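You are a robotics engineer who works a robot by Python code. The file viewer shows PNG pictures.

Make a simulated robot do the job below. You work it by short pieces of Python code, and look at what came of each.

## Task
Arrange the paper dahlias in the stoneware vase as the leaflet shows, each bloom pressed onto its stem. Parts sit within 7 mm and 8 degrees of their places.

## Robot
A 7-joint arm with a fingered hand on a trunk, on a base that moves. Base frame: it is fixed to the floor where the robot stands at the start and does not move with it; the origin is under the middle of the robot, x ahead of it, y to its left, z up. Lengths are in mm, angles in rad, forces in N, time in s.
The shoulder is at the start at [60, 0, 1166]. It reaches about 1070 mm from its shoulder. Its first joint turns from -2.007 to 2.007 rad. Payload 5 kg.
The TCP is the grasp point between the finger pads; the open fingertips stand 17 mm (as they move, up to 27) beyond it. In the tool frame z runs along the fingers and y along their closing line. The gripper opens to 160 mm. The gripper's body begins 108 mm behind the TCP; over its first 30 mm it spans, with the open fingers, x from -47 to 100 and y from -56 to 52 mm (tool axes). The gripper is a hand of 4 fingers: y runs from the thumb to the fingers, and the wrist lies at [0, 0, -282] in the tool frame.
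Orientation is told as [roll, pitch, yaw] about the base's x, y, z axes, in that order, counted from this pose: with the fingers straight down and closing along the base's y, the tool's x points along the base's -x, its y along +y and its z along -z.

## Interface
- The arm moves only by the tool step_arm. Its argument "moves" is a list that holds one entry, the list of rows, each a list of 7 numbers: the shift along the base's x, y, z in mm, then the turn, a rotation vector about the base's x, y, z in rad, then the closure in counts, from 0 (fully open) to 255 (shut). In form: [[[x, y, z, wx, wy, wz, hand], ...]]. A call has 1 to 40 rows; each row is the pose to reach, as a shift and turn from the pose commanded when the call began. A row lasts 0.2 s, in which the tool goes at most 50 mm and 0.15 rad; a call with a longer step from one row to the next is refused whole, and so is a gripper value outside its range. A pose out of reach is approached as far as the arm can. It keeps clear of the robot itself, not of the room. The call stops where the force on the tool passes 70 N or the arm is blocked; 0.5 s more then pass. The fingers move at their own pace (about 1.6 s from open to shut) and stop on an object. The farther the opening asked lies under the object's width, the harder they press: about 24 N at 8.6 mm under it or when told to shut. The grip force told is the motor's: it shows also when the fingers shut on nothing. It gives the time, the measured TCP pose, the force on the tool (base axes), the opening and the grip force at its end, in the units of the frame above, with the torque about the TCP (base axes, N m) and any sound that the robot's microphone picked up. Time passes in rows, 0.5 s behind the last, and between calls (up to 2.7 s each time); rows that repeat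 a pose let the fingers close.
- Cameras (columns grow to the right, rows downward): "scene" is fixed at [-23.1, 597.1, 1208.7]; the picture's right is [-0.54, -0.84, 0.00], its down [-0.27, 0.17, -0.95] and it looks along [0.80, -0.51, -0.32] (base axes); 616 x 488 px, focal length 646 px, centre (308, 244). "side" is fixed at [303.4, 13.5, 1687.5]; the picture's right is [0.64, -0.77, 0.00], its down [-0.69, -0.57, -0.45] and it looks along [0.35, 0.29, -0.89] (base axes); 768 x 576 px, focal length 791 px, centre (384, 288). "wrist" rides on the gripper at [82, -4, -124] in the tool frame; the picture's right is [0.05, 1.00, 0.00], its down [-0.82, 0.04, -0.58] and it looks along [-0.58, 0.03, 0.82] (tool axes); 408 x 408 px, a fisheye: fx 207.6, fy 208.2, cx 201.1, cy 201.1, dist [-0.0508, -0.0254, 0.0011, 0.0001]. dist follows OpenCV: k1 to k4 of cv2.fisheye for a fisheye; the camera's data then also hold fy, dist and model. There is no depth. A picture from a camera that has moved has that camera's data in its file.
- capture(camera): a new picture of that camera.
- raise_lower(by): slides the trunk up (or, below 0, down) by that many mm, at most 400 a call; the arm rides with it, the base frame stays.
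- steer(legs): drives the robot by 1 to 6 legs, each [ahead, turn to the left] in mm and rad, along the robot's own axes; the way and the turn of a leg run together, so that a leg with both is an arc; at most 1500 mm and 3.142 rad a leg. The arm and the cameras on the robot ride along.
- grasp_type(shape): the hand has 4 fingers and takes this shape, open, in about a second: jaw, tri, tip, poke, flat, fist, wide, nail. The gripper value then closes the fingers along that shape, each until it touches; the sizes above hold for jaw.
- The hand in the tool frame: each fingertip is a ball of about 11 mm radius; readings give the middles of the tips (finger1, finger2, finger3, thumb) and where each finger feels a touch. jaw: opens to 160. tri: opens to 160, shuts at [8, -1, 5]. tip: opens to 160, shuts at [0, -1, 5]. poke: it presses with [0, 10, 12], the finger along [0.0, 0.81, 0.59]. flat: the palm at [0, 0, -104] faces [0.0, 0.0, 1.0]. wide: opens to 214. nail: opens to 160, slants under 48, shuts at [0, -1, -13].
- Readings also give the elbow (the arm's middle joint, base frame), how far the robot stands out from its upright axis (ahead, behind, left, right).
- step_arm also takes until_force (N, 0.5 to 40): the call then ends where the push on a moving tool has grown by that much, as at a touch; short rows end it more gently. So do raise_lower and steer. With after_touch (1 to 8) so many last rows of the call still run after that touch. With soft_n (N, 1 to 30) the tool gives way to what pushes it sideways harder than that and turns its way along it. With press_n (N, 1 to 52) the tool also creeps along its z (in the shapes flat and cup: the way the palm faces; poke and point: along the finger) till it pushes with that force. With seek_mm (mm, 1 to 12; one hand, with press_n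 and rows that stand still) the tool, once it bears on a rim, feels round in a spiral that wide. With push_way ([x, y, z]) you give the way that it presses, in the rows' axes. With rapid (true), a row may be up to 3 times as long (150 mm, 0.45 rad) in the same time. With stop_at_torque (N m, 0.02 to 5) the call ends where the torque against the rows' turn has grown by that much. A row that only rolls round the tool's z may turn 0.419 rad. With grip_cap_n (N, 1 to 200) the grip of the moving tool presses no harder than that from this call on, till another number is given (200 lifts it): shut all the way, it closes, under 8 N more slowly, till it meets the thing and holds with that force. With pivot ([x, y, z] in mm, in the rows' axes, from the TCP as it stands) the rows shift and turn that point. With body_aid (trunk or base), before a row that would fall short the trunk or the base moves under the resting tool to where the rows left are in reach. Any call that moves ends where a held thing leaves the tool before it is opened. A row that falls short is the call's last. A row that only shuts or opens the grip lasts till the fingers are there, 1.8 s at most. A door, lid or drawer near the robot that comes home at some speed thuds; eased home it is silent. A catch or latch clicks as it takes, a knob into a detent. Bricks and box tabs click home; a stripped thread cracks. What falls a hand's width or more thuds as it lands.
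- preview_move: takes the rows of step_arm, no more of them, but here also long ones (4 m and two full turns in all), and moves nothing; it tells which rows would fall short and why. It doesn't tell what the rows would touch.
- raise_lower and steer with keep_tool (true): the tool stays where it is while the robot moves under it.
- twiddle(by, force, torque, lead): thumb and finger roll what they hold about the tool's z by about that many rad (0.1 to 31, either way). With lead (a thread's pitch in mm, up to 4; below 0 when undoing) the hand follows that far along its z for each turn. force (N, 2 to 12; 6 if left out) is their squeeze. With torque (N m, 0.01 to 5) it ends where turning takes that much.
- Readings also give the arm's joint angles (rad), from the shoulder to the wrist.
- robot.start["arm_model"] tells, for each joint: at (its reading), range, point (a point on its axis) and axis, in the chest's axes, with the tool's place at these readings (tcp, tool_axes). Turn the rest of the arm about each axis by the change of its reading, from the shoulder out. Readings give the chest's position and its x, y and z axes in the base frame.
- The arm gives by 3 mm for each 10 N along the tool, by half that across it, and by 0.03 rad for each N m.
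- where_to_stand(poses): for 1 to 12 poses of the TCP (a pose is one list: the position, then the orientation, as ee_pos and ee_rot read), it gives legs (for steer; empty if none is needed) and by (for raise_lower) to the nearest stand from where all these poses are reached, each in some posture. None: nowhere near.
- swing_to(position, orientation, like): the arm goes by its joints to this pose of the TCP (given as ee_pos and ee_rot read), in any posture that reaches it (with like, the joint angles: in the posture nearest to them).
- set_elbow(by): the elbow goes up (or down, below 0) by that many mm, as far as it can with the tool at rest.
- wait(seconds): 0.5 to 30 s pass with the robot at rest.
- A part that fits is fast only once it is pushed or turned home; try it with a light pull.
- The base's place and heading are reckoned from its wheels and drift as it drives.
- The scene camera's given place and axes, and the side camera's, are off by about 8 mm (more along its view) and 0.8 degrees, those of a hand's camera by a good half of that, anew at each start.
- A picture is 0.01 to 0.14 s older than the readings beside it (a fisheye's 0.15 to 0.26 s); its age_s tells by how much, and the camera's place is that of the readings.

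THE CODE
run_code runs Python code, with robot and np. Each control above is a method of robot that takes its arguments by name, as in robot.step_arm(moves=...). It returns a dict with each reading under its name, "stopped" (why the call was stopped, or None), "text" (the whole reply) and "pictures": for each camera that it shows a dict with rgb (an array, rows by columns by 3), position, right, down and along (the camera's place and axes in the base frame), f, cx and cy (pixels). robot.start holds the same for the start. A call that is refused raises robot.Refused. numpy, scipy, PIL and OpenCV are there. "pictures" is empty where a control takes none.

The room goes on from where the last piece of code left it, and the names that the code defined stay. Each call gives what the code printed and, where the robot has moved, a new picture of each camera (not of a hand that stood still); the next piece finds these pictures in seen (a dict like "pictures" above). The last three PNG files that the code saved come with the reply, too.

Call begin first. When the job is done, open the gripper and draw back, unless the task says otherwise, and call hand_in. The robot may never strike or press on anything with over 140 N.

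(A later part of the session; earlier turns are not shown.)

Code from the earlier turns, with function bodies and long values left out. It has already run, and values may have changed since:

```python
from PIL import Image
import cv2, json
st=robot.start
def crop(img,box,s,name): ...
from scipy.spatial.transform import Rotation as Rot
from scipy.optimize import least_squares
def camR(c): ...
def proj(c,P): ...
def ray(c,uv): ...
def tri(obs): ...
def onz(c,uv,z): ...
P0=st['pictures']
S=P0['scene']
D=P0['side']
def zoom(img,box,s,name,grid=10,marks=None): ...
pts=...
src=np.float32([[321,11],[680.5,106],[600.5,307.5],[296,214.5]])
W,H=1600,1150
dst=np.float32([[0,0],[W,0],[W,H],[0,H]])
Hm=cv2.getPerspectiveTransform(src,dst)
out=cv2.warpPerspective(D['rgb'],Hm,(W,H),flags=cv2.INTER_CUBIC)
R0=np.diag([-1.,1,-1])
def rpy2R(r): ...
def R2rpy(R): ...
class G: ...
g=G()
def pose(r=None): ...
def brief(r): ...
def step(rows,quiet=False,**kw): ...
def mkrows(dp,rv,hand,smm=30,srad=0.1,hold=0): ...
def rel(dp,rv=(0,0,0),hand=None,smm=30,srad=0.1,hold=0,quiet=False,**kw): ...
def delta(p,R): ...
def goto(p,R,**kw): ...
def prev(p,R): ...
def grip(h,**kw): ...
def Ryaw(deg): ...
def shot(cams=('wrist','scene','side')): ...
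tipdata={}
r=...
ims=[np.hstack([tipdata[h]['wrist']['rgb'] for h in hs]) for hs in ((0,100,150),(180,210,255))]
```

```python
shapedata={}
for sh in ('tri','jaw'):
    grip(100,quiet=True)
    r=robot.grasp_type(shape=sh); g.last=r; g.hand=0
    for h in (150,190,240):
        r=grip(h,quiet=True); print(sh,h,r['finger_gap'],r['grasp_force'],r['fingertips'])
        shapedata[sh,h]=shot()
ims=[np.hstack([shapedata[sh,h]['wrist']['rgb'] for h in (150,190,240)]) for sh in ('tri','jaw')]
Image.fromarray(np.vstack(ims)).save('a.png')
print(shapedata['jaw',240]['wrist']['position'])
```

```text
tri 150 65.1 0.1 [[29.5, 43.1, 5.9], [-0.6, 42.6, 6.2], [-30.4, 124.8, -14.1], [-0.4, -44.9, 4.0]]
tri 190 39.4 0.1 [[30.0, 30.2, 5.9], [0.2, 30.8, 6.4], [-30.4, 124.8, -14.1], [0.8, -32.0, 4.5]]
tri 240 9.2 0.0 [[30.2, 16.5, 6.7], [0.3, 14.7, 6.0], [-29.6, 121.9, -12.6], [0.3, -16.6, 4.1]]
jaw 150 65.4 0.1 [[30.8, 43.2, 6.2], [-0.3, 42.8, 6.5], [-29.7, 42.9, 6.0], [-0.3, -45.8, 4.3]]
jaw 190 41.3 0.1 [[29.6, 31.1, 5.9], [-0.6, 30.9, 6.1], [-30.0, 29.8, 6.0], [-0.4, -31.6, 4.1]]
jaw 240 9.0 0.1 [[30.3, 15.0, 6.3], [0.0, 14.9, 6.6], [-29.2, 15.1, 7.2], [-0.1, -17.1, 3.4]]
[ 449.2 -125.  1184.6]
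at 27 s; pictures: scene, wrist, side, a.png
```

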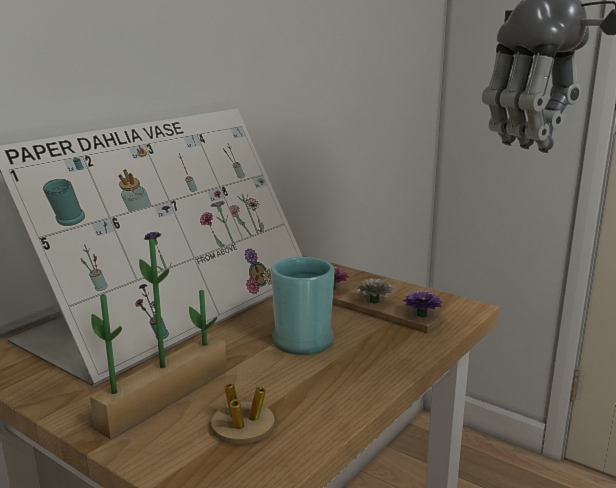

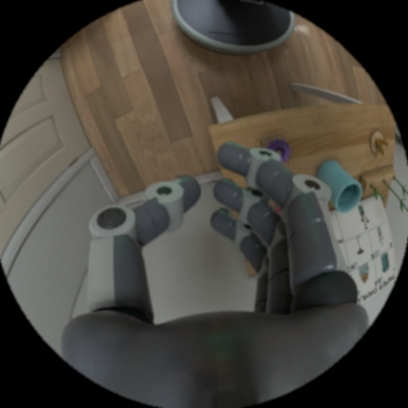

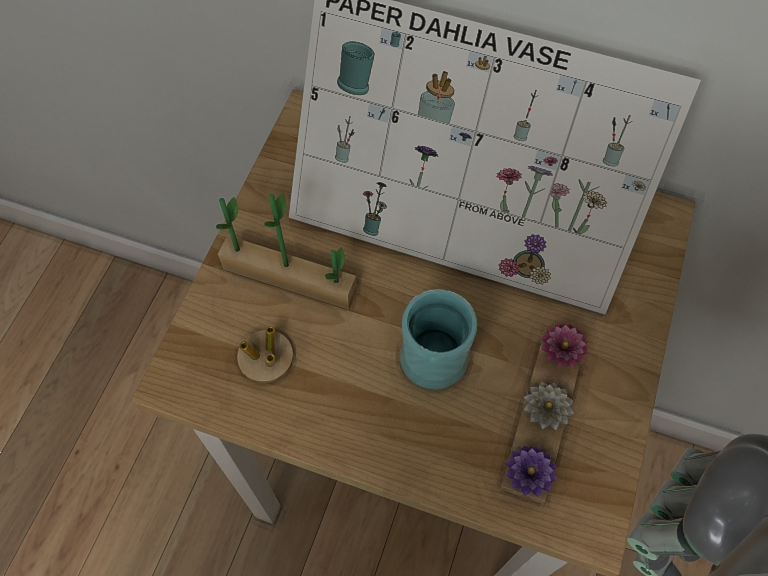

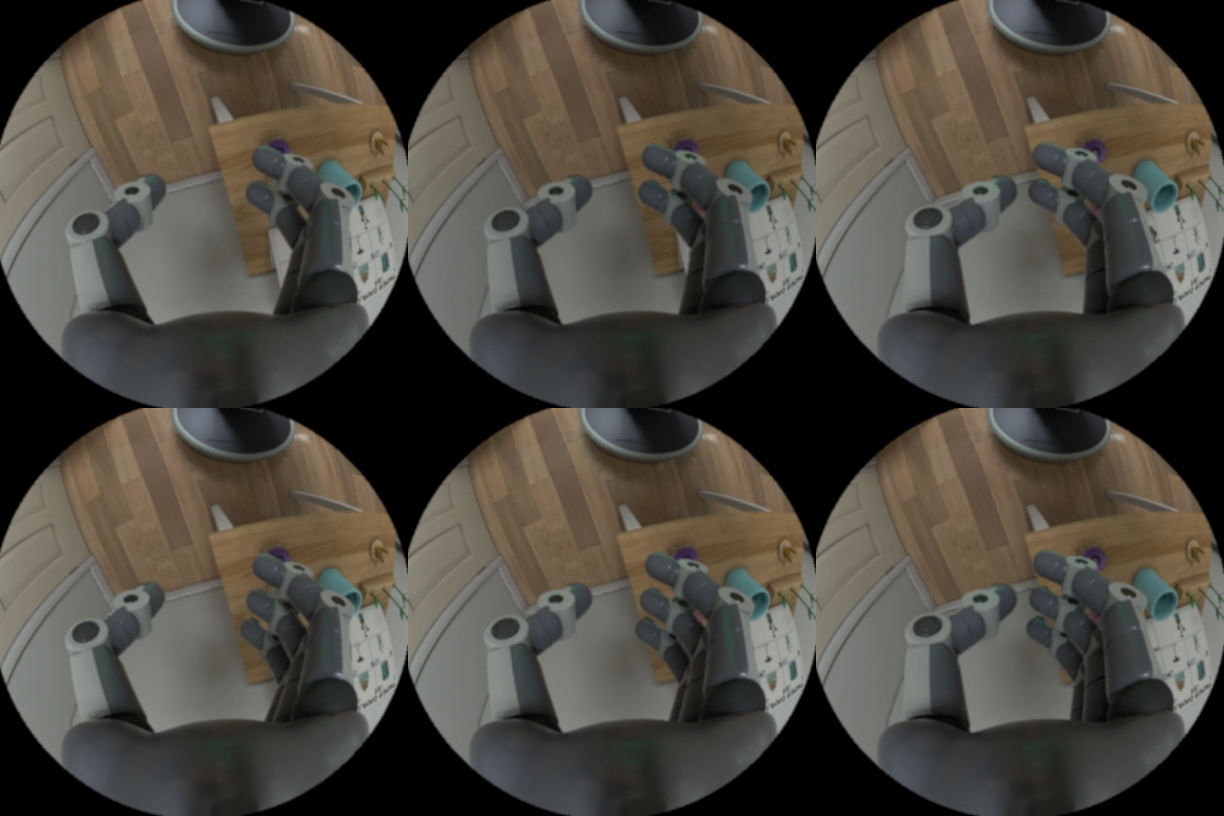

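```python
grip(100,quiet=True)
r=robot.grasp_type(shape='tip'); g.last=r; g.hand=0
cal=[]
def view(p,R):
    r=goto(p,R,hand=0,hold=2); 
    print(r['joint angles'],r['elbow'],r['chest position'])
    d=shot(); cal.append(d); return d
view((560,40,1000),Ryaw(20))
view((570,50,940),Ryaw(-25))
view((590,60,950),Ryaw(-70))
goto((590,100,1040),Ryaw(-70))
view((610,192,1010),Ryaw(-70))
Image.fromarray(np.vstack([np.hstack([d['wrist']['rgb'] for d in cal[:2]]),np.hstack([d['wrist']['rgb'] for d in cal[2:4]])])).resize((1428,1428),Image.BICUBIC).save('a.png')
```

```text
t 30.9 pos [559.4, 39.8, 998.8] rot [0.004, 0.0, 0.345] F [0.2, -1.3, -0.2] T [0.02, 0.02, -0.01] gap 159.7 gf 0.1 stop None
[-0.056, 0.377, 0.023, 1.915, -0.271, 0.993, -2.098] [238.1, 11.5, 1512.7] [0.8, -0.6, 1165.9]
t 33.2 pos [571.5, 50.1, 940.9] rot [-0.003, 0.003, -0.431] F [-0.1, -0.5, -0.1] T [-0.04, 0.0, 0.03] gap 159.7 gf 0.1 stop None
[-0.199, 0.503, -0.122, 1.901, -0.145, 0.869, -1.337] [279.5, 39.6, 1482.8] [0.8, -0.5, 1165.9]
t 35.3 pos [589.5, 61.0, 950.8] rot [-0.003, -0.001, -1.224] F [-0.9, 1.0, 0.4] T [0.0, -0.02, -0.04] gap 159.7 gf 0.1 stop None
[-0.38, 0.546, -0.332, 1.827, -0.019, 0.942, -0.663] [283.7, 72.9, 1480.7] [0.6, -0.6, 1165.7]
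t 36.6 pos [591.4, 99.8, 1041.0] rot [-0.001, -0.001, -1.224] F [-0.4, 0.7, -0.8] T [0.03, 0.0, -0.02] gap 159.7 gf 0.1 stop None
t 38.0 pos [608.3, 192.1, 1009.3] rot [-0.003, -0.001, -1.224] F [0.0, 0.2, 0.8] T [0.0, 0.01, 0.0] gap 159.7 gf 0.1 stop None
[-0.557, 0.562, -0.293, 1.618, -0.136, 1.162, -0.461] [266.9, 114.4, 1470.4] [0.5, -0.8, 1165.7]
at 38 s; pictures: scene, wrist, side, a.png
```

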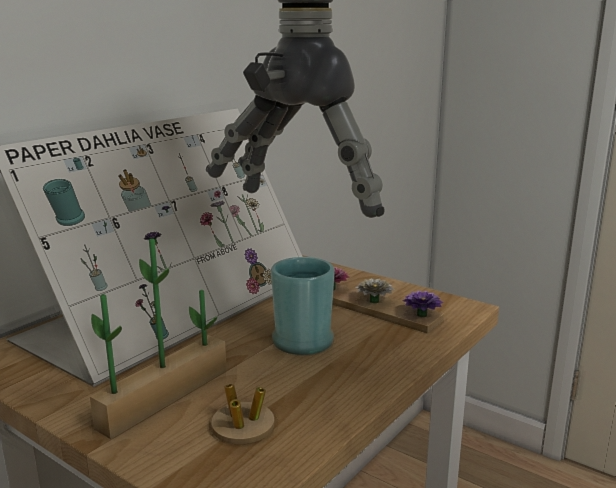

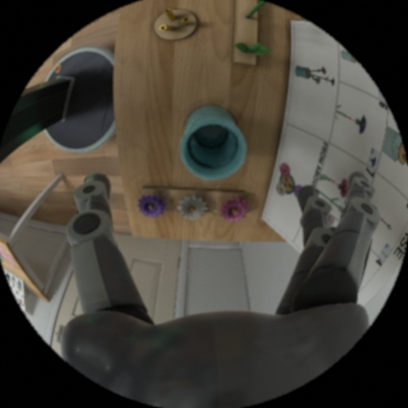

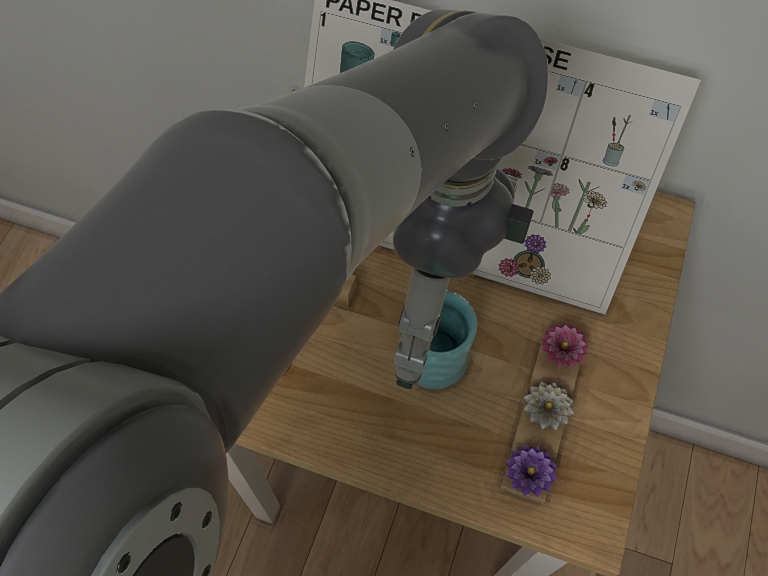

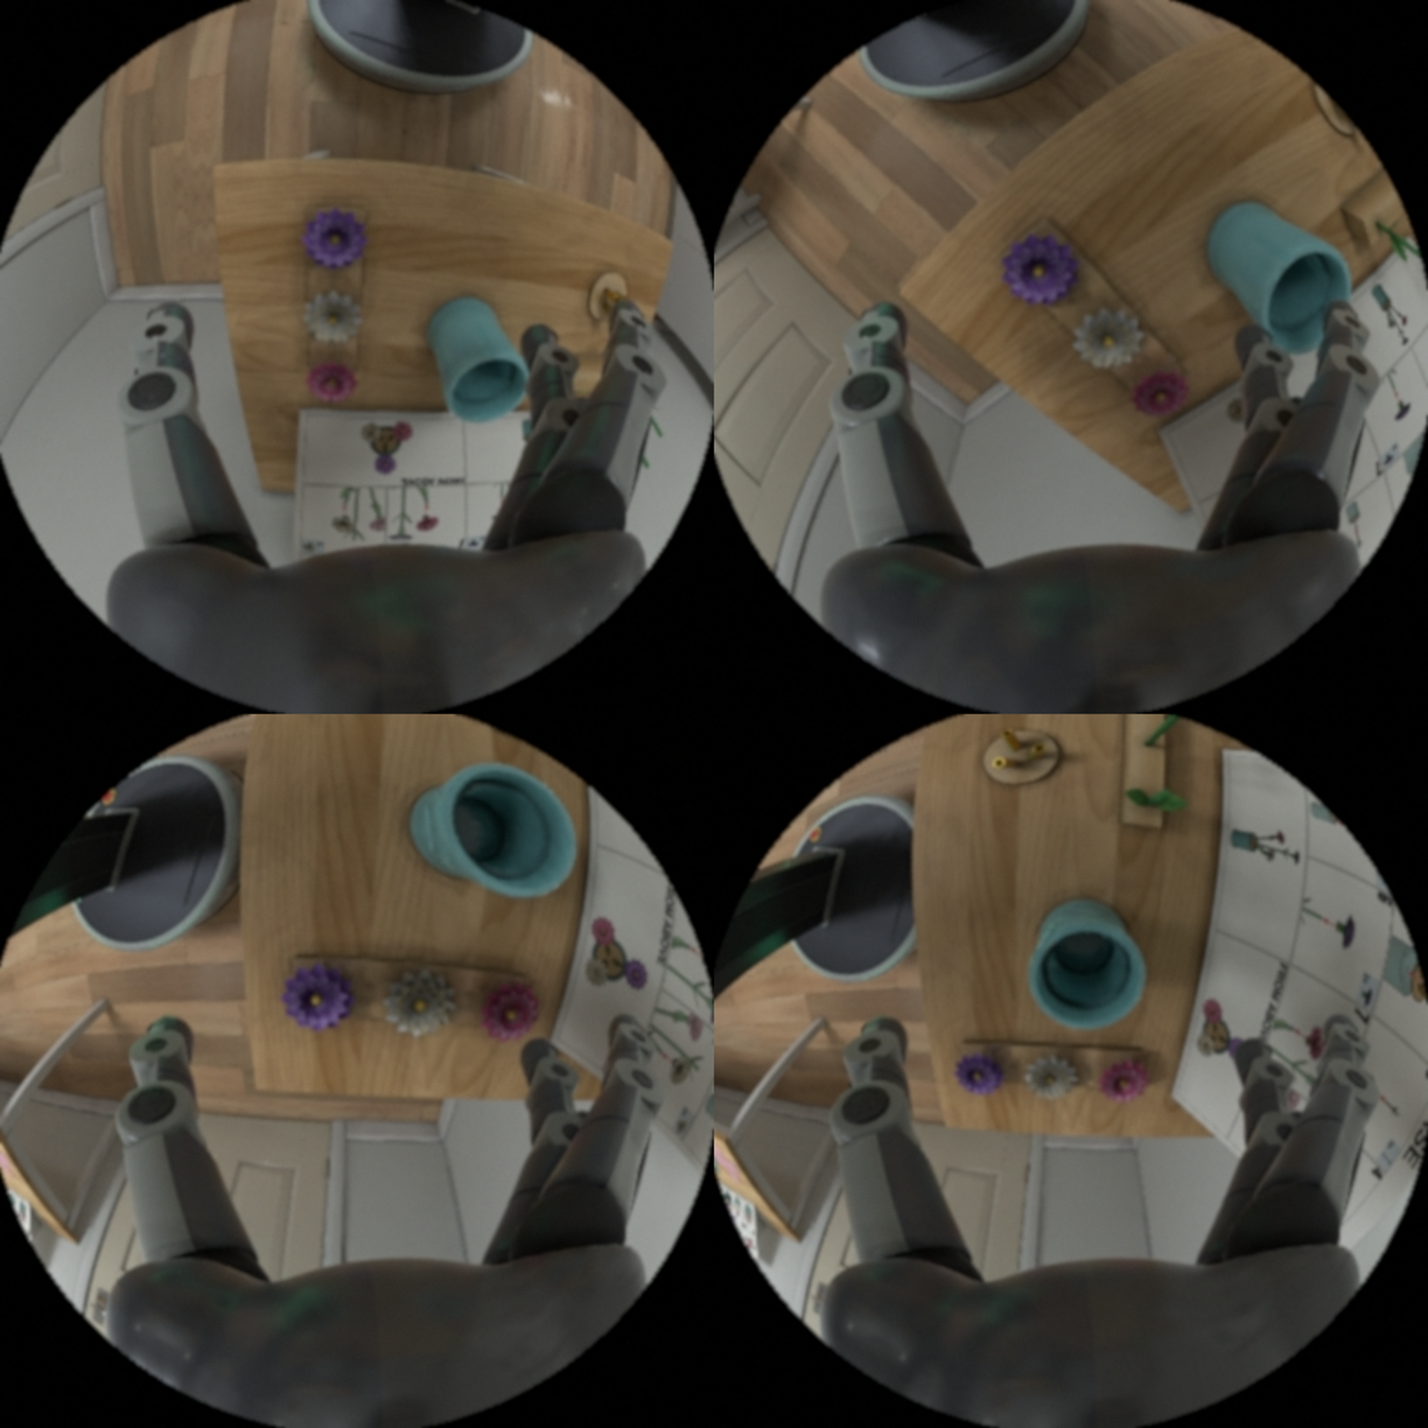

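```python
d=tipdata[255]
p,R=pose(d['r'])
zoom(d['wrist']['rgb'],(60,140,390,340),4,'a.png',grid=20)
for k,(a,b) in {'thumb k1':((571.5,94),(121,218)),'thumb k2':((554,119.5),(175,191)),'f2 k2':((527.5,127.5),(247,192)),'f1 k1':((526,91.5),(357,203)),'f1 k2':((509,121),(352,176))}.items():
    P,e=tri([(d['scene'],a),(d['wrist'],b)]); print(k,R.T@(P-p),e)
o,dd=ray(d['wrist'],(286,228)); o=R.T@(o-p); dd=R.T@dd; print('f2 k1',o+dd*(12-o[0])/dd[0])
for h in (0,100,150,180,210,240): pass
o,dd=ray(d['wrist'],(121,218)); o=R.T@(o-p); dd=R.T@dd; print('th k1',o+dd*(14-o[0])/dd[0])
for nm,uv,x in (('open th k1',(87,225),14),('open th k2',(89,189),12),('th base',(125,318),14),('f2 base',(288,300),12)):
    o,dd=ray(d['wrist'],uv); o=R.T@(o-p); dd=R.T@dd; print(nm,o+dd*(x-o[0])/dd[0])
```

```text
thumb k1 [ 25.92 -30.43 -67.29] [array([3.3, 1.8]), array([ 5.2, 10.3])]
thumb k2 [ 18.57 -11.54 -35.07] [array([3.5, 1.9]), array([4.2, 8.5])]
f2 k2 [ 12.66  30.63 -25.83] [array([4. , 3.1]), array([4.2, 9.7])]
f1 k1 [ 38.73  73.72 -72.53] [array([3.7, 5.4]), array([ 5.5, 15. ])]
f1 k2 [ 37.46  96.31 -40.18] [array([4.3, 4.6]), array([ 4.4, 10.8])]
f2 k1 [ 12.    46.63 -48.38]
th k1 [ 14.   -41.39 -47.48]
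open th k1 [ 14.   -59.41 -55.18]
open th k2 [ 12.   -76.93 -17.55]
th base [  14.    -26.   -101.02]
f2 base [ 12.    34.98 -91.83]
at 38 s; pictures: a.png
```

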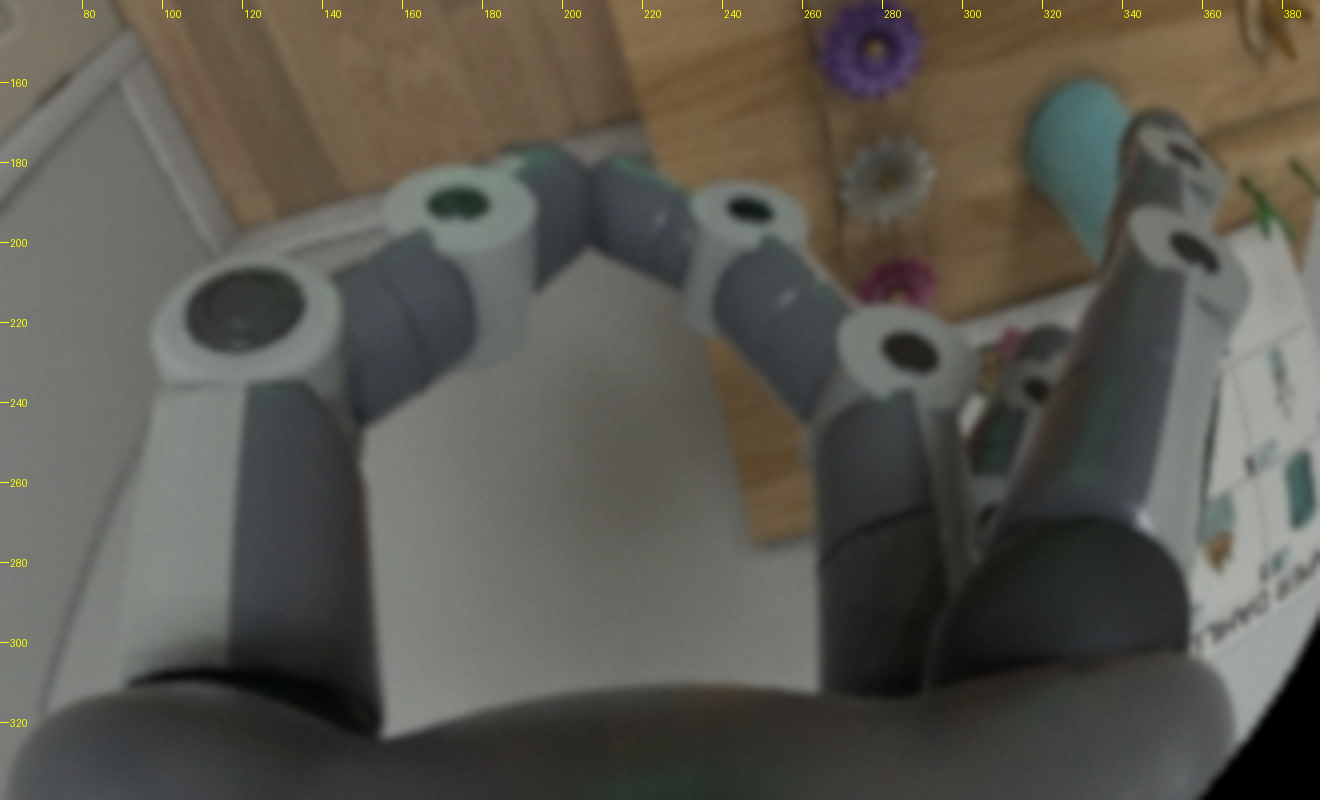

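```python
def seg(a,b,r,n=6): return [(*(np.array(a)+(np.array(b,float)-np.array(a))*t),r) for t in np.linspace(0,1,n)]
def gap_of(h): return max(0,160*(1-h/255))
def handpts(shape,gap):
    s=gap/160; P=[];N=[]
    def add(nm,l): P.extend(l); N.extend([nm]*len(l))
    k1=(0,-42-18*s,-50-5*s);k2=(0,-23-56*s,-17);t=(0,-12-gap/2,4)
    add('thumb',seg((0,-28,-110),k1,16)+seg(k1,k2,15)+seg(k2,t,12,4))
    for x in (30,0,-30):
        act=(shape=='jaw') or x==0 or (shape=='tri' and x==30)
        if act:
            k1=(x,47+18*s,-48-7*s);k2=(x,29+51*s,-13-5*s);t=(x,10+gap/2,6)
            add('f%d'%x,seg((x,35,-108),k1,13)+seg(k1,k2,13)+seg(k2,t,11.5,4))
        else:
            add('idle%d'%x,seg((x,35,-108),(x,124,-14),13,12)+seg((x,124,-14),(x,108,-2),12,3))
    add('body',[(x,y,z,24) for x in (-26,0,26) for y in (-33,0,33) for z in (-128,-160)]+[(0,0,z,45) for z in (-190,-230,-280)]+[(0,0,-282,70)])
    add('cam',[(85,-4,-130,24)])
    return np.array(P),N
U=np.array([0.937,0.350,0]); Vv=np.array([-0.350,0.937,0]); Z=np.array([0,0,1.])
def sd_seg(P,a,b,r):
    a=np.array(a,float);b=np.array(b,float);t=np.clip((P-a)@(b-a)/((b-a)@(b-a)),0,1); return np.linalg.norm(P-a-t[:,None]*(b-a),axis=1)-r
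def sd_cyl(P,a,b,r):
    a=np.array(a,float);b=np.array(b,float);L=np.linalg.norm(b-a);n=(b-a)/L;h=(P-a)@n;rr=np.linalg.norm(P-a-h[:,None]*n,axis=1)
    dx=rr-r;dy=np.abs(h-L/2)-L/2; return np.minimum(np.maximum(dx,dy),0)+np.hypot(np.maximum(dx,0),np.maximum(dy,0))
def sd_box(P,c,ax,hs):
    q=np.abs((P-np.array(c))@np.array(ax).T)-np.array(hs); return np.linalg.norm(np.maximum(q,0),axis=1)+np.minimum(q.max(1),0)
obst={}
obst['table']=lambda P:P[:,2]-824
lu=U*0.5+Z*0.866
obst['leaflet']=lambda P:sd_box(P,np.array([642,451.6,826])-Vv*205+lu*150,[Vv,lu,np.cross(Vv,lu)],[207,152,2])
obst['vase']=lambda P:sd_cyl(P,(610,192,824),(610,192,926),39)
obst['rack']=lambda P:sd_box(P,(577,392,843),[U,Vv,Z],[16,86,20])
def stemobs(top,bot,leafdir):
    top=np.array(top,float);bot=np.array(bot,float);n=(top-bot)/np.linalg.norm(top-bot)
    return lambda P:np.minimum.reduce([sd_seg(P,top,bot,3)]+[sd_seg(P,top-45*n,top-17*n+s*24*leafdir,6) for s in(1,-1)])
obst['stemM']=stemobs((556,452,966),(555,451,863),U);obst['stemL']=stemobs((579,392,1005),(577,392,863),U);obst['stemS']=stemobs((601,332,928),(600,332,863),U)
obst['holder']=lambda P:sd_cyl(P,(485,344,824),(485,344,865),31)
for nm,c in (('purple',(562,28)),('white',(634,54)),('pink',(705,81))):
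    obst[nm]=(lambda c:lambda P:sd_cyl(P,(*c,834),(*c,866),28))(c)
def clear(p,R,shape='tip',gap=160,path=True,skip=(),start=None,show=4):
    H,N=handpts(shape,gap); p0,Rc=start or pose(); rv=Rot.from_matrix(R@Rc.T).as_rotvec(); res={}
    for t in (np.linspace(0,1,25) if path else [1]):
        Rt=Rot.from_rotvec(rv*t).as_matrix()@Rc; W=p0+(np.array(p)-p0)*t+H[:,:3]@Rt.T
        for k,f in obst.items():
            if k in skip: continue
            dd=f(W)-H[:,3]; i=dd.argmin()
            if k not in res or dd[i]<res[k][0]: res[k]=(round(float(dd[i]),1),N[i],round(float(t),2))
    o=sorted(res.items(),key=lambda kv:kv[1][0])
    if show: print('clear',o[:show])
    return o[0][1][0]
def sview(p,R,m=22):
    if clear(p,R,show=2)<m: print('SKIP',p); return
    return view(p,R)
sview((600,190,1010),Ryaw(-150))
sview((560,250,1050),Ryaw(-200))
sview((500,330,1045),Ryaw(-160))
sview((485,344,1045),Ryaw(-70))
sview((470,330,1040),Ryaw(20))
sview((465,330,930),Ryaw(20))
def mosaic(ds,name,s=1.5,nc=3):
    ims=[d['wrist']['rgb'] for d in ds]
    while len(ims)%nc: ims.append(ims[0]*0)
    M=np.vstack([np.hstack(ims[i:i+nc]) for i in range(0,len(ims),nc)])
    Image.fromarray(M).resize((int(M.shape[1]*s),int(M.shape[0]*s)),Image.BICUBIC).save(name)
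mosaic(cal[4:],'a.png',1.25)
```

```text
clear [('vase', (78.6, 'f0', 0.58)), ('leaflet', (80.1, 'idle30', 0.12))]
t 41.2 pos [599.2, 191.2, 1009.8] rot [0.005, -0.003, -2.613] F [-0.3, 0.2, 1.1] T [-0.04, -0.01, 0.02] gap 159.7 gf 0.0 stop None
[-0.813, 0.607, -0.646, 1.651, 0.075, 1.204, 0.75] [246.0, 163.5, 1464.7] [0.7, 1.1, 1165.3]
clear [('stemL', (55.0, 'thumb', 0.96)), ('vase', (79.7, 'f0', 0.0))]
t 43.6 pos [560.2, 248.1, 1049.0] rot [0.0, 0.004, 2.79] F [1.3, 0.3, 0.4] T [0.0, 0.02, 0.02] gap 159.7 gf 0.1 stop None
[-1.126, 0.609, -0.915, 1.672, 0.152, 1.326, 1.614] [194.3, 202.6, 1467.0] [0.6, 0.9, 1165.3]
clear [('stemL', (38.6, 'thumb', 0.29)), ('stemM', (90.0, 'thumb', 0.71))]
t 45.7 pos [501.3, 329.7, 1045.5] rot [0.001, 0.002, -2.787] F [-0.4, 0.1, 0.7] T [0.0, 0.03, 0.01] gap 159.7 gf 0.1 stop None
[-1.196, 0.524, -0.726, 1.702, 0.04, 1.251, 1.215] [167.0, 192.7, 1485.0] [0.8, 0.9, 1165.3]
clear [('stemL', (24.8, 'f0', 1.0)), ('stemM', (78.9, 'idle30', 1.0))]
t 49.4 pos [483.9, 344.2, 1044.8] rot [-0.001, -0.004, -1.222] F [-0.2, 0.0, 0.7] T [0.02, 0.03, -0.01] gap 159.7 gf 0.0 stop None
[-0.969, 0.44, -0.361, 1.717, -0.154, 1.194, -0.131] [184.8, 155.5, 1501.0] [1.6, -0.0, 1165.3]
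clear [('stemL', (23.4, 'f0', 0.08)), ('stemM', (67.5, 'idle30', 0.21))]
t 53.1 pos [470.9, 330.4, 1040.4] rot [0.001, 0.004, 0.347] F [0.5, 0.4, -0.3] T [0.0, -0.03, 0.0] gap 159.7 gf 0.1 stop None
[-0.721, 0.38, -0.056, 1.787, -0.284, 1.145, -1.574] [201.0, 118.0, 1509.4] [0.7, 0.8, 1166.9]
clear [('stemM', (58.1, 'idle-30', 0.79)), ('stemL', (68.2, 'idle-30', 1.0))]
t 54.6 pos [464.6, 330.3, 928.5] rot [-0.001, -0.005, 0.345] F [-0.6, 0.5, 0.6] T [-0.02, 0.01, 0.04] gap 159.7 gf 0.2 stop None
[-0.737, 0.534, -0.063, 1.885, -0.176, 0.838, -1.484] [234.8, 152.7, 1477.0] [0.9, 0.8, 1166.8]
at 55 s; pictures: scene, wrist, side, a.png
```

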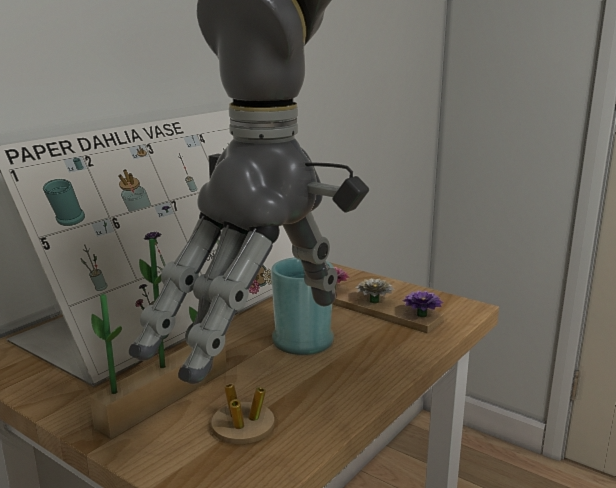

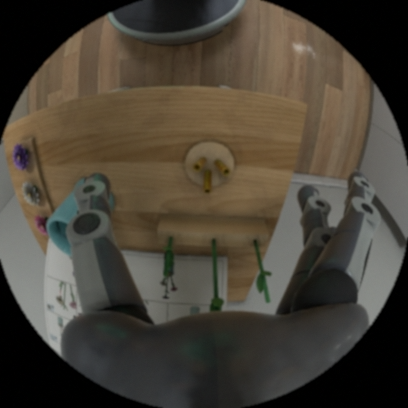

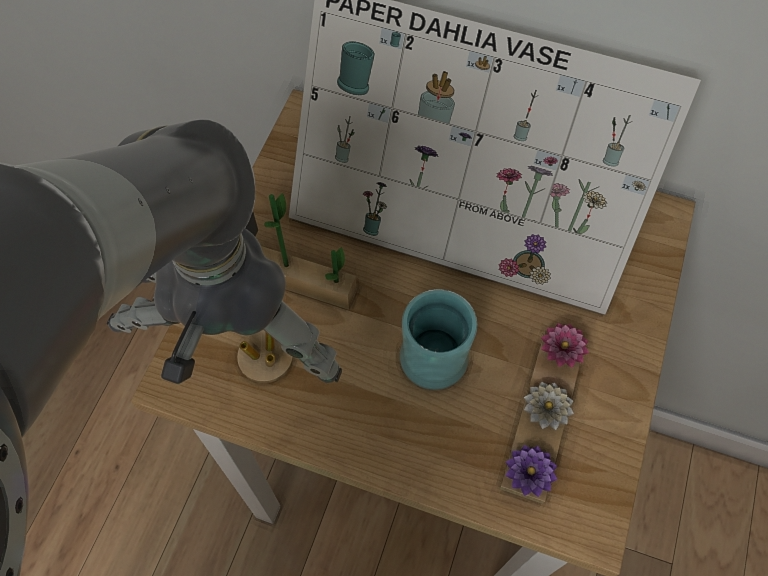

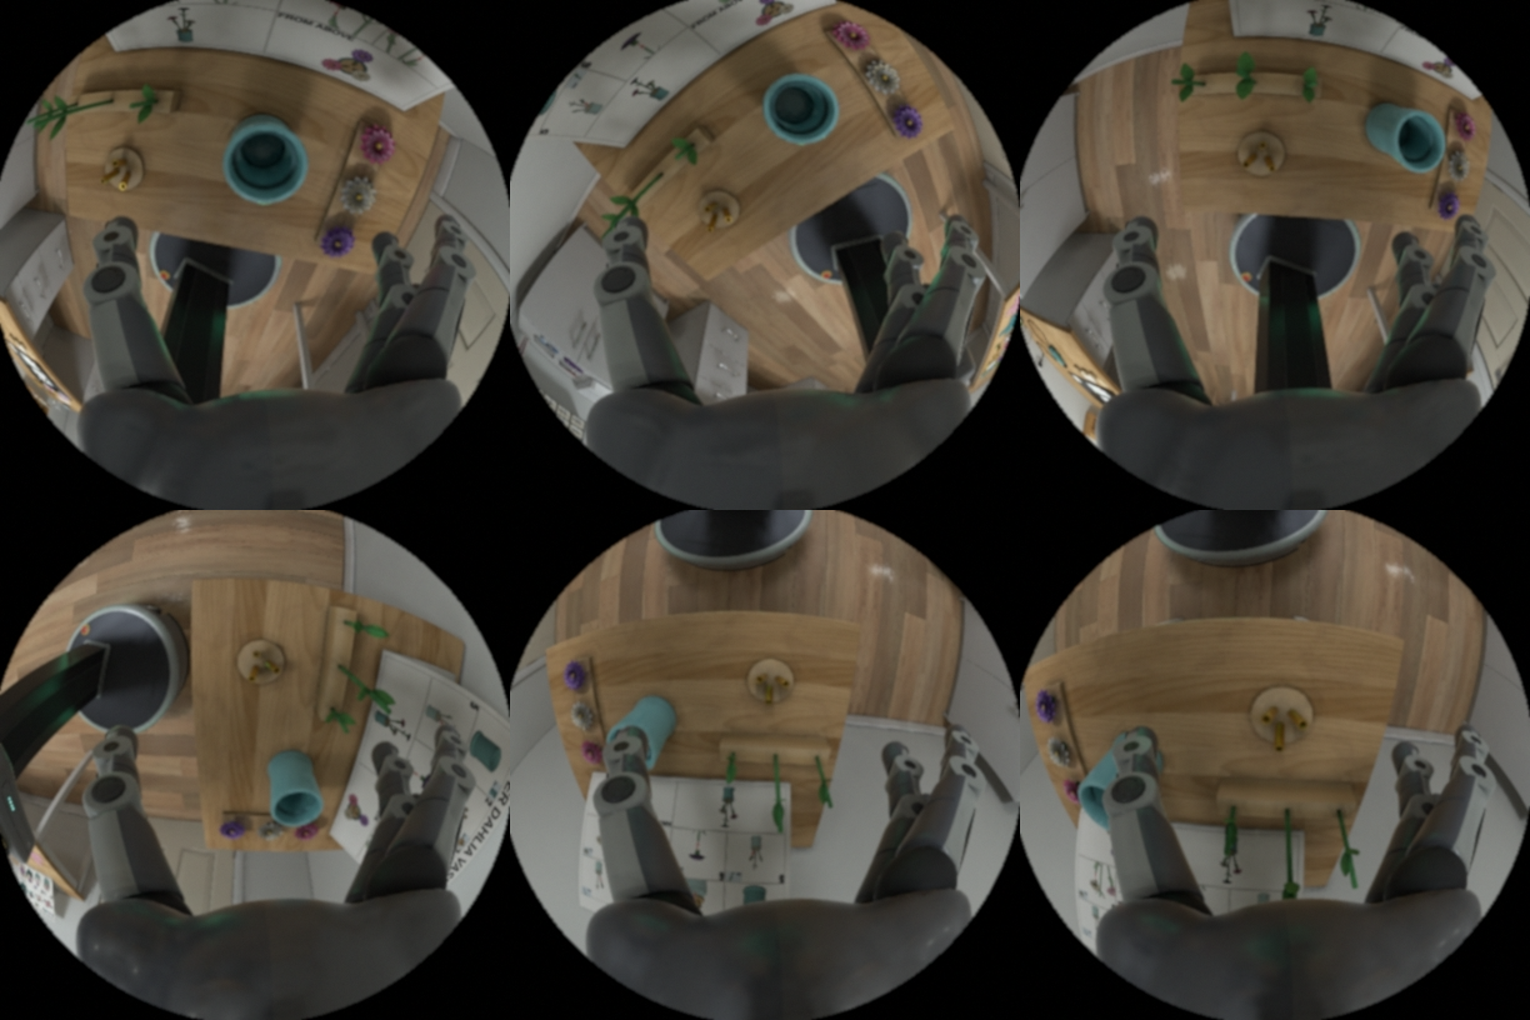

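```python
from scipy.ndimage import map_coordinates, gaussian_filter
corr={'scene':np.zeros(6),'side':np.zeros(6),'wrist':np.zeros(6)}
def kind(c): return 'wrist' if c.get('model')=='fisheye' else ('scene' if c['cx']==308 else 'side')
def adj(c,x):
    Rm=camR(c); u_,s_,vt=np.linalg.svd(Rm); Rm=u_@vt
    R2=Rot.from_rotvec(x[3:6]).as_matrix()@Rm
    o=dict(c); o['position']=np.asarray(c['position'],float)+Rm.T@x[:3]; o['right'],o['down'],o['along']=R2
    return o
def C(c): return adj(c,corr[kind(c)])
wv=[tipdata[0]]+cal
views=[D,S]+[d['wrist'] for d in wv]
# hand mask for the open tip shape
mask=np.ones((408,408),np.uint8)
cv2.fillPoly(mask,[np.array([[58,408],[58,320],[72,305],[62,215],[72,175],[95,168],[118,180],[120,235],[158,312],[272,305],[298,235],[292,185],[315,178],[335,215],[345,168],[372,168],[384,215],[362,300],[375,320],[375,408]])],0)
yy,xx=np.mgrid[:408,:408]; mask[np.hypot(xx-201,yy-201)>196]=0
def gray(c): return c['rgb'].astype(float).mean(2)
grays=[gray(c) for c in views]
# planes: leaflet and table
def plane_patch(c,gr,ctr,e1,e2,half,res):
    t=np.arange(-half,half+1e-6,res); A,B=np.meshgrid(t,t)
    P=ctr+A[...,None]*e1+B[...,None]*e2; uv=proj(c,P)
    ok=(uv[...,0]>1)&(uv[...,1]>1)&(uv[...,0]<gr.shape[1]-2)&(uv[...,1]<gr.shape[0]-2)
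    if c.get('model')=='fisheye':
        ok&=map_coordinates(mask,[uv[...,1],uv[...,0]],order=0)>0
    return map_coordinates(gr,[uv[...,1],uv[...,0]],order=3,mode='nearest'),ok
# first: coarse points by hand
def yellow(c,P,rad=7):
    uv=proj(c,P); x0,y0=np.round(uv).astype(int); im=c['rgb'].astype(float)
    if not(rad<x0<im.shape[1]-rad-1 and rad<y0<im.shape[0]-rad-1): return None
    if kind(c)=='wrist' and mask[y0,x0]==0: return None
    w=im[y0-rad:y0+rad+1,x0-rad:x0+rad+1]; s=np.minimum(w[...,0],w[...,1]*1.2)-w[...,2]
    return uv,w,s
bl={'purple':(562.4,28.2,864),'white':(633.7,54.3,864),'pink':(705,80.6,864)}
tiles=[]
for k,P in bl.items():
    row=[]
    for c in views:
        uv=proj(c,P); x0,y0=np.round(uv).astype(int); im=np.pad(c['rgb'],((100,100),(100,100),(0,0)))
        t=im[y0+100-12:y0+100+13,x0+100-12:x0+100+13]
        if t.shape[:2]!=(25,25): t=np.zeros((25,25,3),np.uint8)
        row.append(cv2.resize(t,(115,115),interpolation=cv2.INTER_CUBIC))
    tiles.append(np.hstack(row))
Image.fromarray(np.vstack(tiles)).save('a.png')
```

```text
at 55 s; pictures: a.png
```

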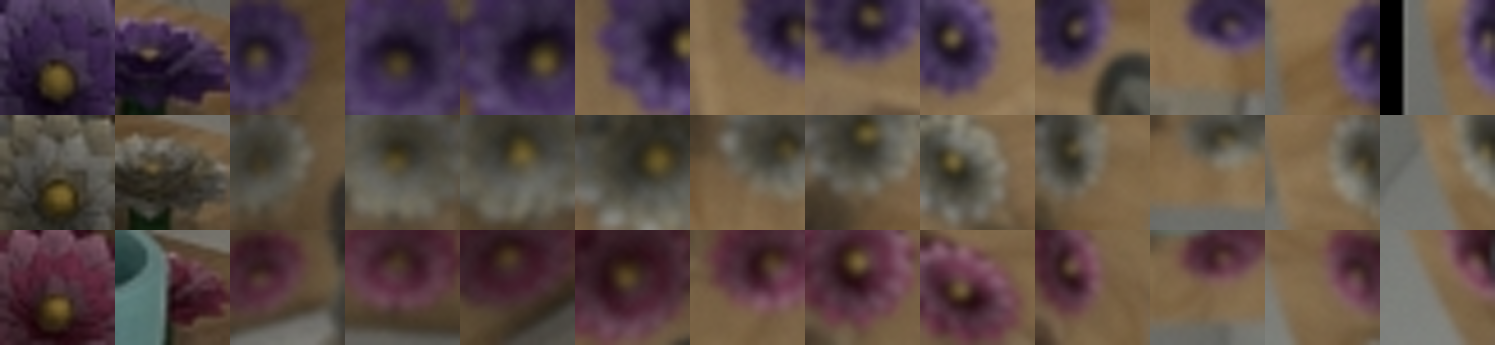

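```python
picks={'purple':{0:(58,80),1:(148,56),2:(257,56),3:(398,63),4:(544,62),5:(684,45),6:(798,33),7:(869,15),8:(952,38),9:(1076,28),10:(1229,27),11:(1366,52)},
'white':{0:(59,198),1:(152,170),3:(396,159),4:(522,154),5:(658,160),6:(788,146),7:(866,133),8:(953,162),9:(1073,150)},
'pink':{0:(55,312),2:(260,276),3:(397,265),4:(508,258),5:(626,277),6:(773,263),7:(857,262),8:(960,291),9:(1072,267),10:(1222,257)}}
obs0=[];X0=[]
for j,(k,P) in enumerate(bl.items()):
    X0.append(P)
    for i,(a,b) in picks[k].items():
        x0,y0=np.round(proj(views[i],P)); obs0.append((j,i,np.array([x0+(a-115*i-57.5)/4.6,y0+(b-115*j-57.5)/4.6]),np.eye(2)/0.5))
extra={'BL':((93,384),(289.5,217)),'TR':((237.5,108.5),(700.5,80)),'in TL':((9.5,169.5),(321,11)),'in TR':((241.5,126),(680.5,106)),'mid':((218.5,315),(443.5,259.5)),'tA':((228.8,385.3),(269.6,329.5)),'tB':((260.6,389.3),(269.7,357.6)),'tC':((234.4,403),(243,345.2)),'sL':((152,240),(272,196))}
for k,(a,b) in extra.items():
    j=len(X0); X0.append(tri([(S,a),(D,b)])[0]); obs0+=[(j,1,np.array(a),np.eye(2)/0.7),(j,0,np.array(b),np.eye(2)/0.7)]
def BA(obs,X,planes=None,pv=(0.4,0.0015),verbose=True):
    nv=len(views); X=np.array(X,float); n=len(X)
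    J=np.array([o[0] for o in obs]);I=np.array([o[1] for o in obs]);UV=np.array([o[2] for o in obs]);W=np.array([o[3] for o in obs])
    def cams(x):
        cs=[]
        for i,c in enumerate(views):
            k={'scene':0,'side':1,'wrist':2}[kind(c)]; cc=adj(c,x[6*k:6*k+6])
            if k==2: cc=adj(cc,x[18+6*i:24+6*i])
            cs.append(cc)
        return cs
    off=18+6*nv
    def f(x):
        cs=cams(x); P=x[off:].reshape(-1,3); r=np.zeros((len(obs),2))
        for i in range(nv):
            m=I==i
            if m.any(): r[m]=np.einsum('nij,nj->ni',W[m],proj(cs[i],P[J[m]])-UV[m])
        pr=x[:18]/np.array([8,8,12,.014,.014,.014]*2+[5,5,7,.009,.009,.009])
        pr2=x[18:off]/np.tile([pv[0]]*3+[pv[1]]*3,nv)
        ex=[]
        if planes:
            for idx in planes:
                Q=P[idx]-P[idx].mean(0); nn=np.linalg.svd(Q,full_matrices=False)[2][2]; nn=nn*np.sign(nn[2]); ex.append(Q@nn/0.1)
        return np.concatenate([r.ravel(),pr,pr2]+ex)
    x0=np.concatenate([corr['scene'],corr['side'],corr['wrist'],np.zeros(6*nv),X.ravel()])
    sc=np.concatenate([np.tile([1,1,1,.002,.002,.002],3+nv),np.ones(3*n)])
    s=least_squares(f,x0,x_scale=sc,loss='soft_l1',f_scale=1.5,max_nfev=25)
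    x=s.x; corr['scene'],corr['side'],corr['wrist']=x[:6],x[6:12],x[12:18]
    r=f(x)[:2*len(obs)].reshape(-1,2)
    if verbose:
        for k in corr: print(k,corr[k][:3],np.degrees(corr[k][3:]))
        print('rms',np.sqrt((r**2).mean()))
    return x[off:].reshape(-1,3),cams(x),r,x[18:off].reshape(-1,6)
X1,cs,r,pvx=BA(obs0,X0)
print(X1); print(pvx[:,:3].std(0))
```

```text
scene [ -2.93   3.97 -15.01] [ 1.04 -0.19 -0.18]
side [0.26 1.98 0.72] [-0.3  -0.25 -0.16]
wrist [-3.62 -1.83 -5.89] [-0.02  0.12  0.17]
rms 0.30229069466162184
[[ 570.58   23.96  836.11]
 [ 644.07   50.9   836.16]
 [ 717.04   77.26  836.57]
 [ 656.61  460.29  802.15]
 [ 939.61  114.41 1064.4 ]
 [ 784.32  496.01 1039.18]
 [ 921.78  117.44 1038.19]
 [ 730.56  262.61  809.53]
 [ 511.88  354.    839.68]
 [ 486.1   329.7   839.94]
 [ 477.93  364.3   840.08]
 [ 589.22  397.31  988.76]]
[0.08 0.07 0.02]
at 55 s; pictures: none, as the robot has not moved
```

```python
def fitplane(P):
    c=P.mean(0); n=np.linalg.svd(P-c)[2][2]; return c,n*np.sign(n[2])
lc,ln=fitplane(X1[3:8]); print(lc,ln)
def hp(a,ok,s1=0.7,s2=5):
    w=ok.astype(float); f=lambda s:gaussian_filter(a*w,s)/np.maximum(gaussian_filter(w,s),1e-6)
    return (f(s1)-f(s2))/np.maximum(f(s2),5)
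def match_plane(cs,ctrs,e1,e2,half,res,srch,thr,vis):
    out=[]
    for ctr in ctrs:
        ref,ok=plane_patch(cs[0],grays[0],ctr,e1,e2,half+srch*res,res)
        if not ok.all() or not vis(cs[0],ctr,e1,e2,half): continue
        ob=[]
        for i in range(1,len(views)):
            a,ok2=plane_patch(cs[i],grays[i],ctr,e1,e2,half+srch*res,res)
            if ok2.mean()<0.995 or not vis(cs[i],ctr,e1,e2,half): continue
            Jm=np.stack([proj(cs[i],ctr+e1)-proj(cs[i],ctr),proj(cs[i],ctr+e2)-proj(cs[i],ctr)],1) # px per mm
            sv=np.linalg.svd(Jm)[1]
            if sv[1]<0.28: continue
            # blur the reference to the target's resolution
            sig=(1.0 if i>1 else 0.5)/np.linalg.norm(Jm,axis=0)/res
            rb=gaussian_filter(ref,(sig[1],sig[0]))
            A=hp(a,ok2,0.7,6).astype(np.float32); B=hp(rb,ok,0.7,6)[srch:-srch,srch:-srch].astype(np.float32)
            m=cv2.matchTemplate(A,B,cv2.TM_CCOEFF_NORMED); y,x=np.unravel_index(m.argmax(),m.shape)
            if m.max()<thr or min(x,y)<1 or max(x,y)>2*srch-1: continue
            gx=(m[y,x+1]-m[y,x-1])/2;gy=(m[y+1,x]-m[y-1,x])/2
            H=-np.array([[m[y,x+1]+m[y,x-1]-2*m[y,x],(m[y+1,x+1]+m[y-1,x-1]-m[y+1,x-1]-m[y-1,x+1])/4],[0,m[y+1,x]+m[y-1,x]-2*m[y,x]]]);H[1,0]=H[0,1]
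            ev,evec=np.linalg.eigh(H)
            if ev[0]<=0.004: continue
            s=np.linalg.solve(H,[gx,gy]); 
            if np.abs(s).max()>1.2: continue
            sh=(np.array([x,y])-srch+s)*res
            uv=proj(cs[i],ctr+sh[0]*e1+sh[1]*e2)
            cov=Jm@(np.linalg.inv(H)*res**2*(1.02-m.max())/30)@Jm.T+np.eye(2)*0.12**2
            ob.append((i,uv,np.linalg.cholesky(np.linalg.inv(cov)).T))
        if len(ob)>=2: out.append((ctr,[(0,proj(cs[0],ctr),np.eye(2)/0.15)]+ob))
    return out
occ=[((618,193,800),(618,193,905),46),((492,349,800),(492,349,840),36),((570,24,800),(717,77,800),34),((570,24,825),(717,77,825),32),((560,470,820),(617,315,820),30),((566,459,830),(566,459,950),22),((589,397,830),(589,397,990),22),((612,336,830),(612,336,910),22)]
def vis(c,ctr,e1,e2,half):
    Pp=np.array([ctr+a*half*e1+b*half*e2 for a in(-1,0,1) for b in(-1,0,1)])
    t=np.linspace(0,0.6,60)**1.5; Q=(Pp[:,None]+(c['position']-Pp)[:,None]*t[None,:,None]).reshape(-1,3)
    return min(sd_seg(Q,a,b,r).min() for a,b,r in occ)>0
def runmatch(cs,lc,ln,zt,srch):
    e1=np.cross(Z,ln);e1/=np.linalg.norm(e1);e2=np.cross(ln,e1)
    def onl(uv): o,d=ray(cs[0],uv); return o+d*((lc-o)@ln)/(d@ln)
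    luv=[(357,68),(440,92),(524,125),(614,148),(344,145),(426,155),(510,178),(545,185),(594,200),(373,215),(524,262),(465,212),(505,218),(393,42),(482,62),(568,85),(662,108),(385,108),(470,133),(555,160),(322,95),(325,25),(378,172),(340,8+10),(420,22),(480,40),(540,55),(600,296),(445,250),(305,205),(620,238),(310,155)]
    A=match_plane(cs,[onl(q) for q in luv],e1,e2,18,1.0,srch,0.8,vis)
    tc=[np.array([618,193,zt])+U*a+Vv*b for a in range(-155,120,30) for b in range(-245,290,35)]
    B=match_plane(cs,tc,U,Vv,18,1.0,srch,0.7,vis)
    return A,B
A,B=runmatch(cs,lc,ln,800,6); print(len(A),len(B),sum(len(a[1]) for a in A),sum(len(a[1]) for a in B))
def solve(A,B):
    X=list(X1); obs=list(obs0); pl=[]
    for grp in (A,B):
        idx=[]
        for ctr,ob in grp:
            j=len(X);X.append(ctr);idx.append(j);obs+=[(j,i,uv,W) for i,uv,W in ob]
        pl.append(idx)
    Xn,cs,r,pvx=BA(obs,X,[p for p in pl if len(p)>3]); return Xn,cs,r,pvx,pl,obs
Xn,cs,r,pvx,pl,obsA=solve(A,B)
print(fitplane(Xn[pl[0]]),fitplane(Xn[pl[1]])); print(pvx[:,:3],np.degrees(pvx[:,3:]).std(0)); print(Xn[:12])
```

```text
[806.57 290.15 950.69] [-0.82 -0.3   0.49]
10 47 33 285
scene [ -0.31   4.97 -10.58] [ 0.96 -0.02 -0.13]
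side [2.28 2.57 2.77] [-0.31 -0.15  0.01]
wrist [-2.99 -0.33 -6.98] [-0.13  0.2   0.32]
rms 0.7122215531095574
(array([757.3 , 307.49, 885.02]), array([-0.81, -0.3 ,  0.5 ])) (array([564.84, 188.29, 799.79]), array([ 0., -0.,  1.]))
[[ 0.    0.   -0.  ]
 [ 0.   -0.   -0.  ]
 [-0.03  0.09  0.14]
 [ 0.33 -0.3   0.04]
 [-0.28  0.26 -0.73]
 [ 0.07 -0.07  0.16]
 [-0.16 -1.62  0.97]
 [ 0.01 -0.39 -0.16]
 [ 0.09  0.35 -0.84]
 [-0.14  0.27 -0.16]
 [ 0.04  0.49  0.12]
 [ 0.06  0.21  0.16]
 [ 0.   -0.26  0.13]] [0.05 0.03 0.05]
[[ 571.01   23.8   836.78]
 [ 644.54   50.89  836.61]
 [ 717.44   77.37  836.96]
 [ 655.32  458.79  803.15]
 [ 938.91  115.13 1064.1 ]
 [ 782.67  494.85 1038.92]
 [ 921.12  118.09 1037.97]
 [ 729.84  262.19  810.35]
 [ 511.64  352.62  840.29]
 [ 486.06  328.35  840.51]
 [ 477.77  362.79  840.69]
 [ 588.6   396.02  988.54]]
at 55 s; pictures: none, as the robot has not moved
```

```python
for it in range(2):
    lc,ln=fitplane(Xn[pl[0]]); zt=Xn[pl[1]][:,2].mean(); X1=Xn[:12]
    A,B=runmatch(cs,lc,ln,zt,3); print(len(A),len(B),sum(len(a[1]) for a in A),sum(len(a[1]) for a in B))
    Xn,cs,r,pvx,pl,obsA=solve(A,B)
np.set_printoptions(precision=3)
print(fitplane(Xn[pl[0]]),fitplane(Xn[pl[1]])); print(pvx[:,:3],np.degrees(pvx[:,3:]).std(0)); print(Xn[:12])
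print(np.bincount([o[1] for o in obsA]))
np.set_printoptions(precision=2)
def ortho(c,z,res=1.0):
    a=np.arange(200,-200,-res);b=np.arange(320,-300,-res);Bm,Am=np.meshgrid(b,a)
    P=np.array([618,193,z])+Am[...,None]*U+Bm[...,None]*Vv; uv=proj(c,P).astype(np.float32)
    return cv2.remap(c['rgb'],uv[...,0],uv[...,1],cv2.INTER_CUBIC)
Image.fromarray(np.vstack([np.hstack([ortho(cs[i],zt) for i in ii]) for ii in ((0,1),(6,7),(3,12))])).save('a.png')
```

```text
12 48 42 307
scene [ -0.31   6.01 -10.39] [ 0.87 -0.02 -0.16]
side [2.82 1.75 2.81] [-0.27 -0.11  0.02]
wrist [-3.1  -0.15 -7.12] [-0.13  0.18  0.33]
rms 0.6218306952306542
12 48 41 303
scene [ -0.37   5.97 -10.47] [ 0.88 -0.03 -0.17]
side [2.82 1.71 2.8 ] [-0.26 -0.12  0.01]
wrist [-3.15 -0.21 -7.05] [-0.14  0.18  0.32]
rms 0.6294620635693553
(array([768.122, 274.872, 883.915]), array([-0.813, -0.298,  0.5  ])) (array([548.864, 185.065, 799.99 ]), array([-0.001, -0.001,  1.   ]))
[[-0.    -0.     0.   ]
 [-0.     0.     0.   ]
 [-0.007  0.088  0.181]
 [ 0.259 -0.193 -0.11 ]
 [-0.243  0.298 -0.838]
 [ 0.09  -0.12   0.189]
 [-0.18  -1.67   1.059]
 [ 0.07  -0.359 -0.045]
 [ 0.043  0.382 -0.594]
 [-0.128  0.2   -0.187]
 [ 0.041  0.461  0.048]
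 [ 0.026  0.243  0.15 ]
 [ 0.004 -0.323  0.16 ]] [0.057 0.023 0.052]
[[ 571.026   23.825  836.898]
 [ 644.529   50.941  836.816]
 [ 717.36    77.463  837.222]
 [ 655.135  458.688  803.488]
 [ 938.3    115.151 1064.7  ]
 [ 782.548  494.689 1039.152]
 [ 920.572  118.115 1038.564]
 [ 729.628  262.157  810.768]
 [ 511.64   352.641  840.354]
 [ 486.085  328.393  840.54 ]
 [ 477.785  362.824  840.717]
 [ 588.678  395.987  988.574]]
[72 41 19 38 34 19 26 18 18 25 22 33 28]
at 55 s; pictures: a.png
```

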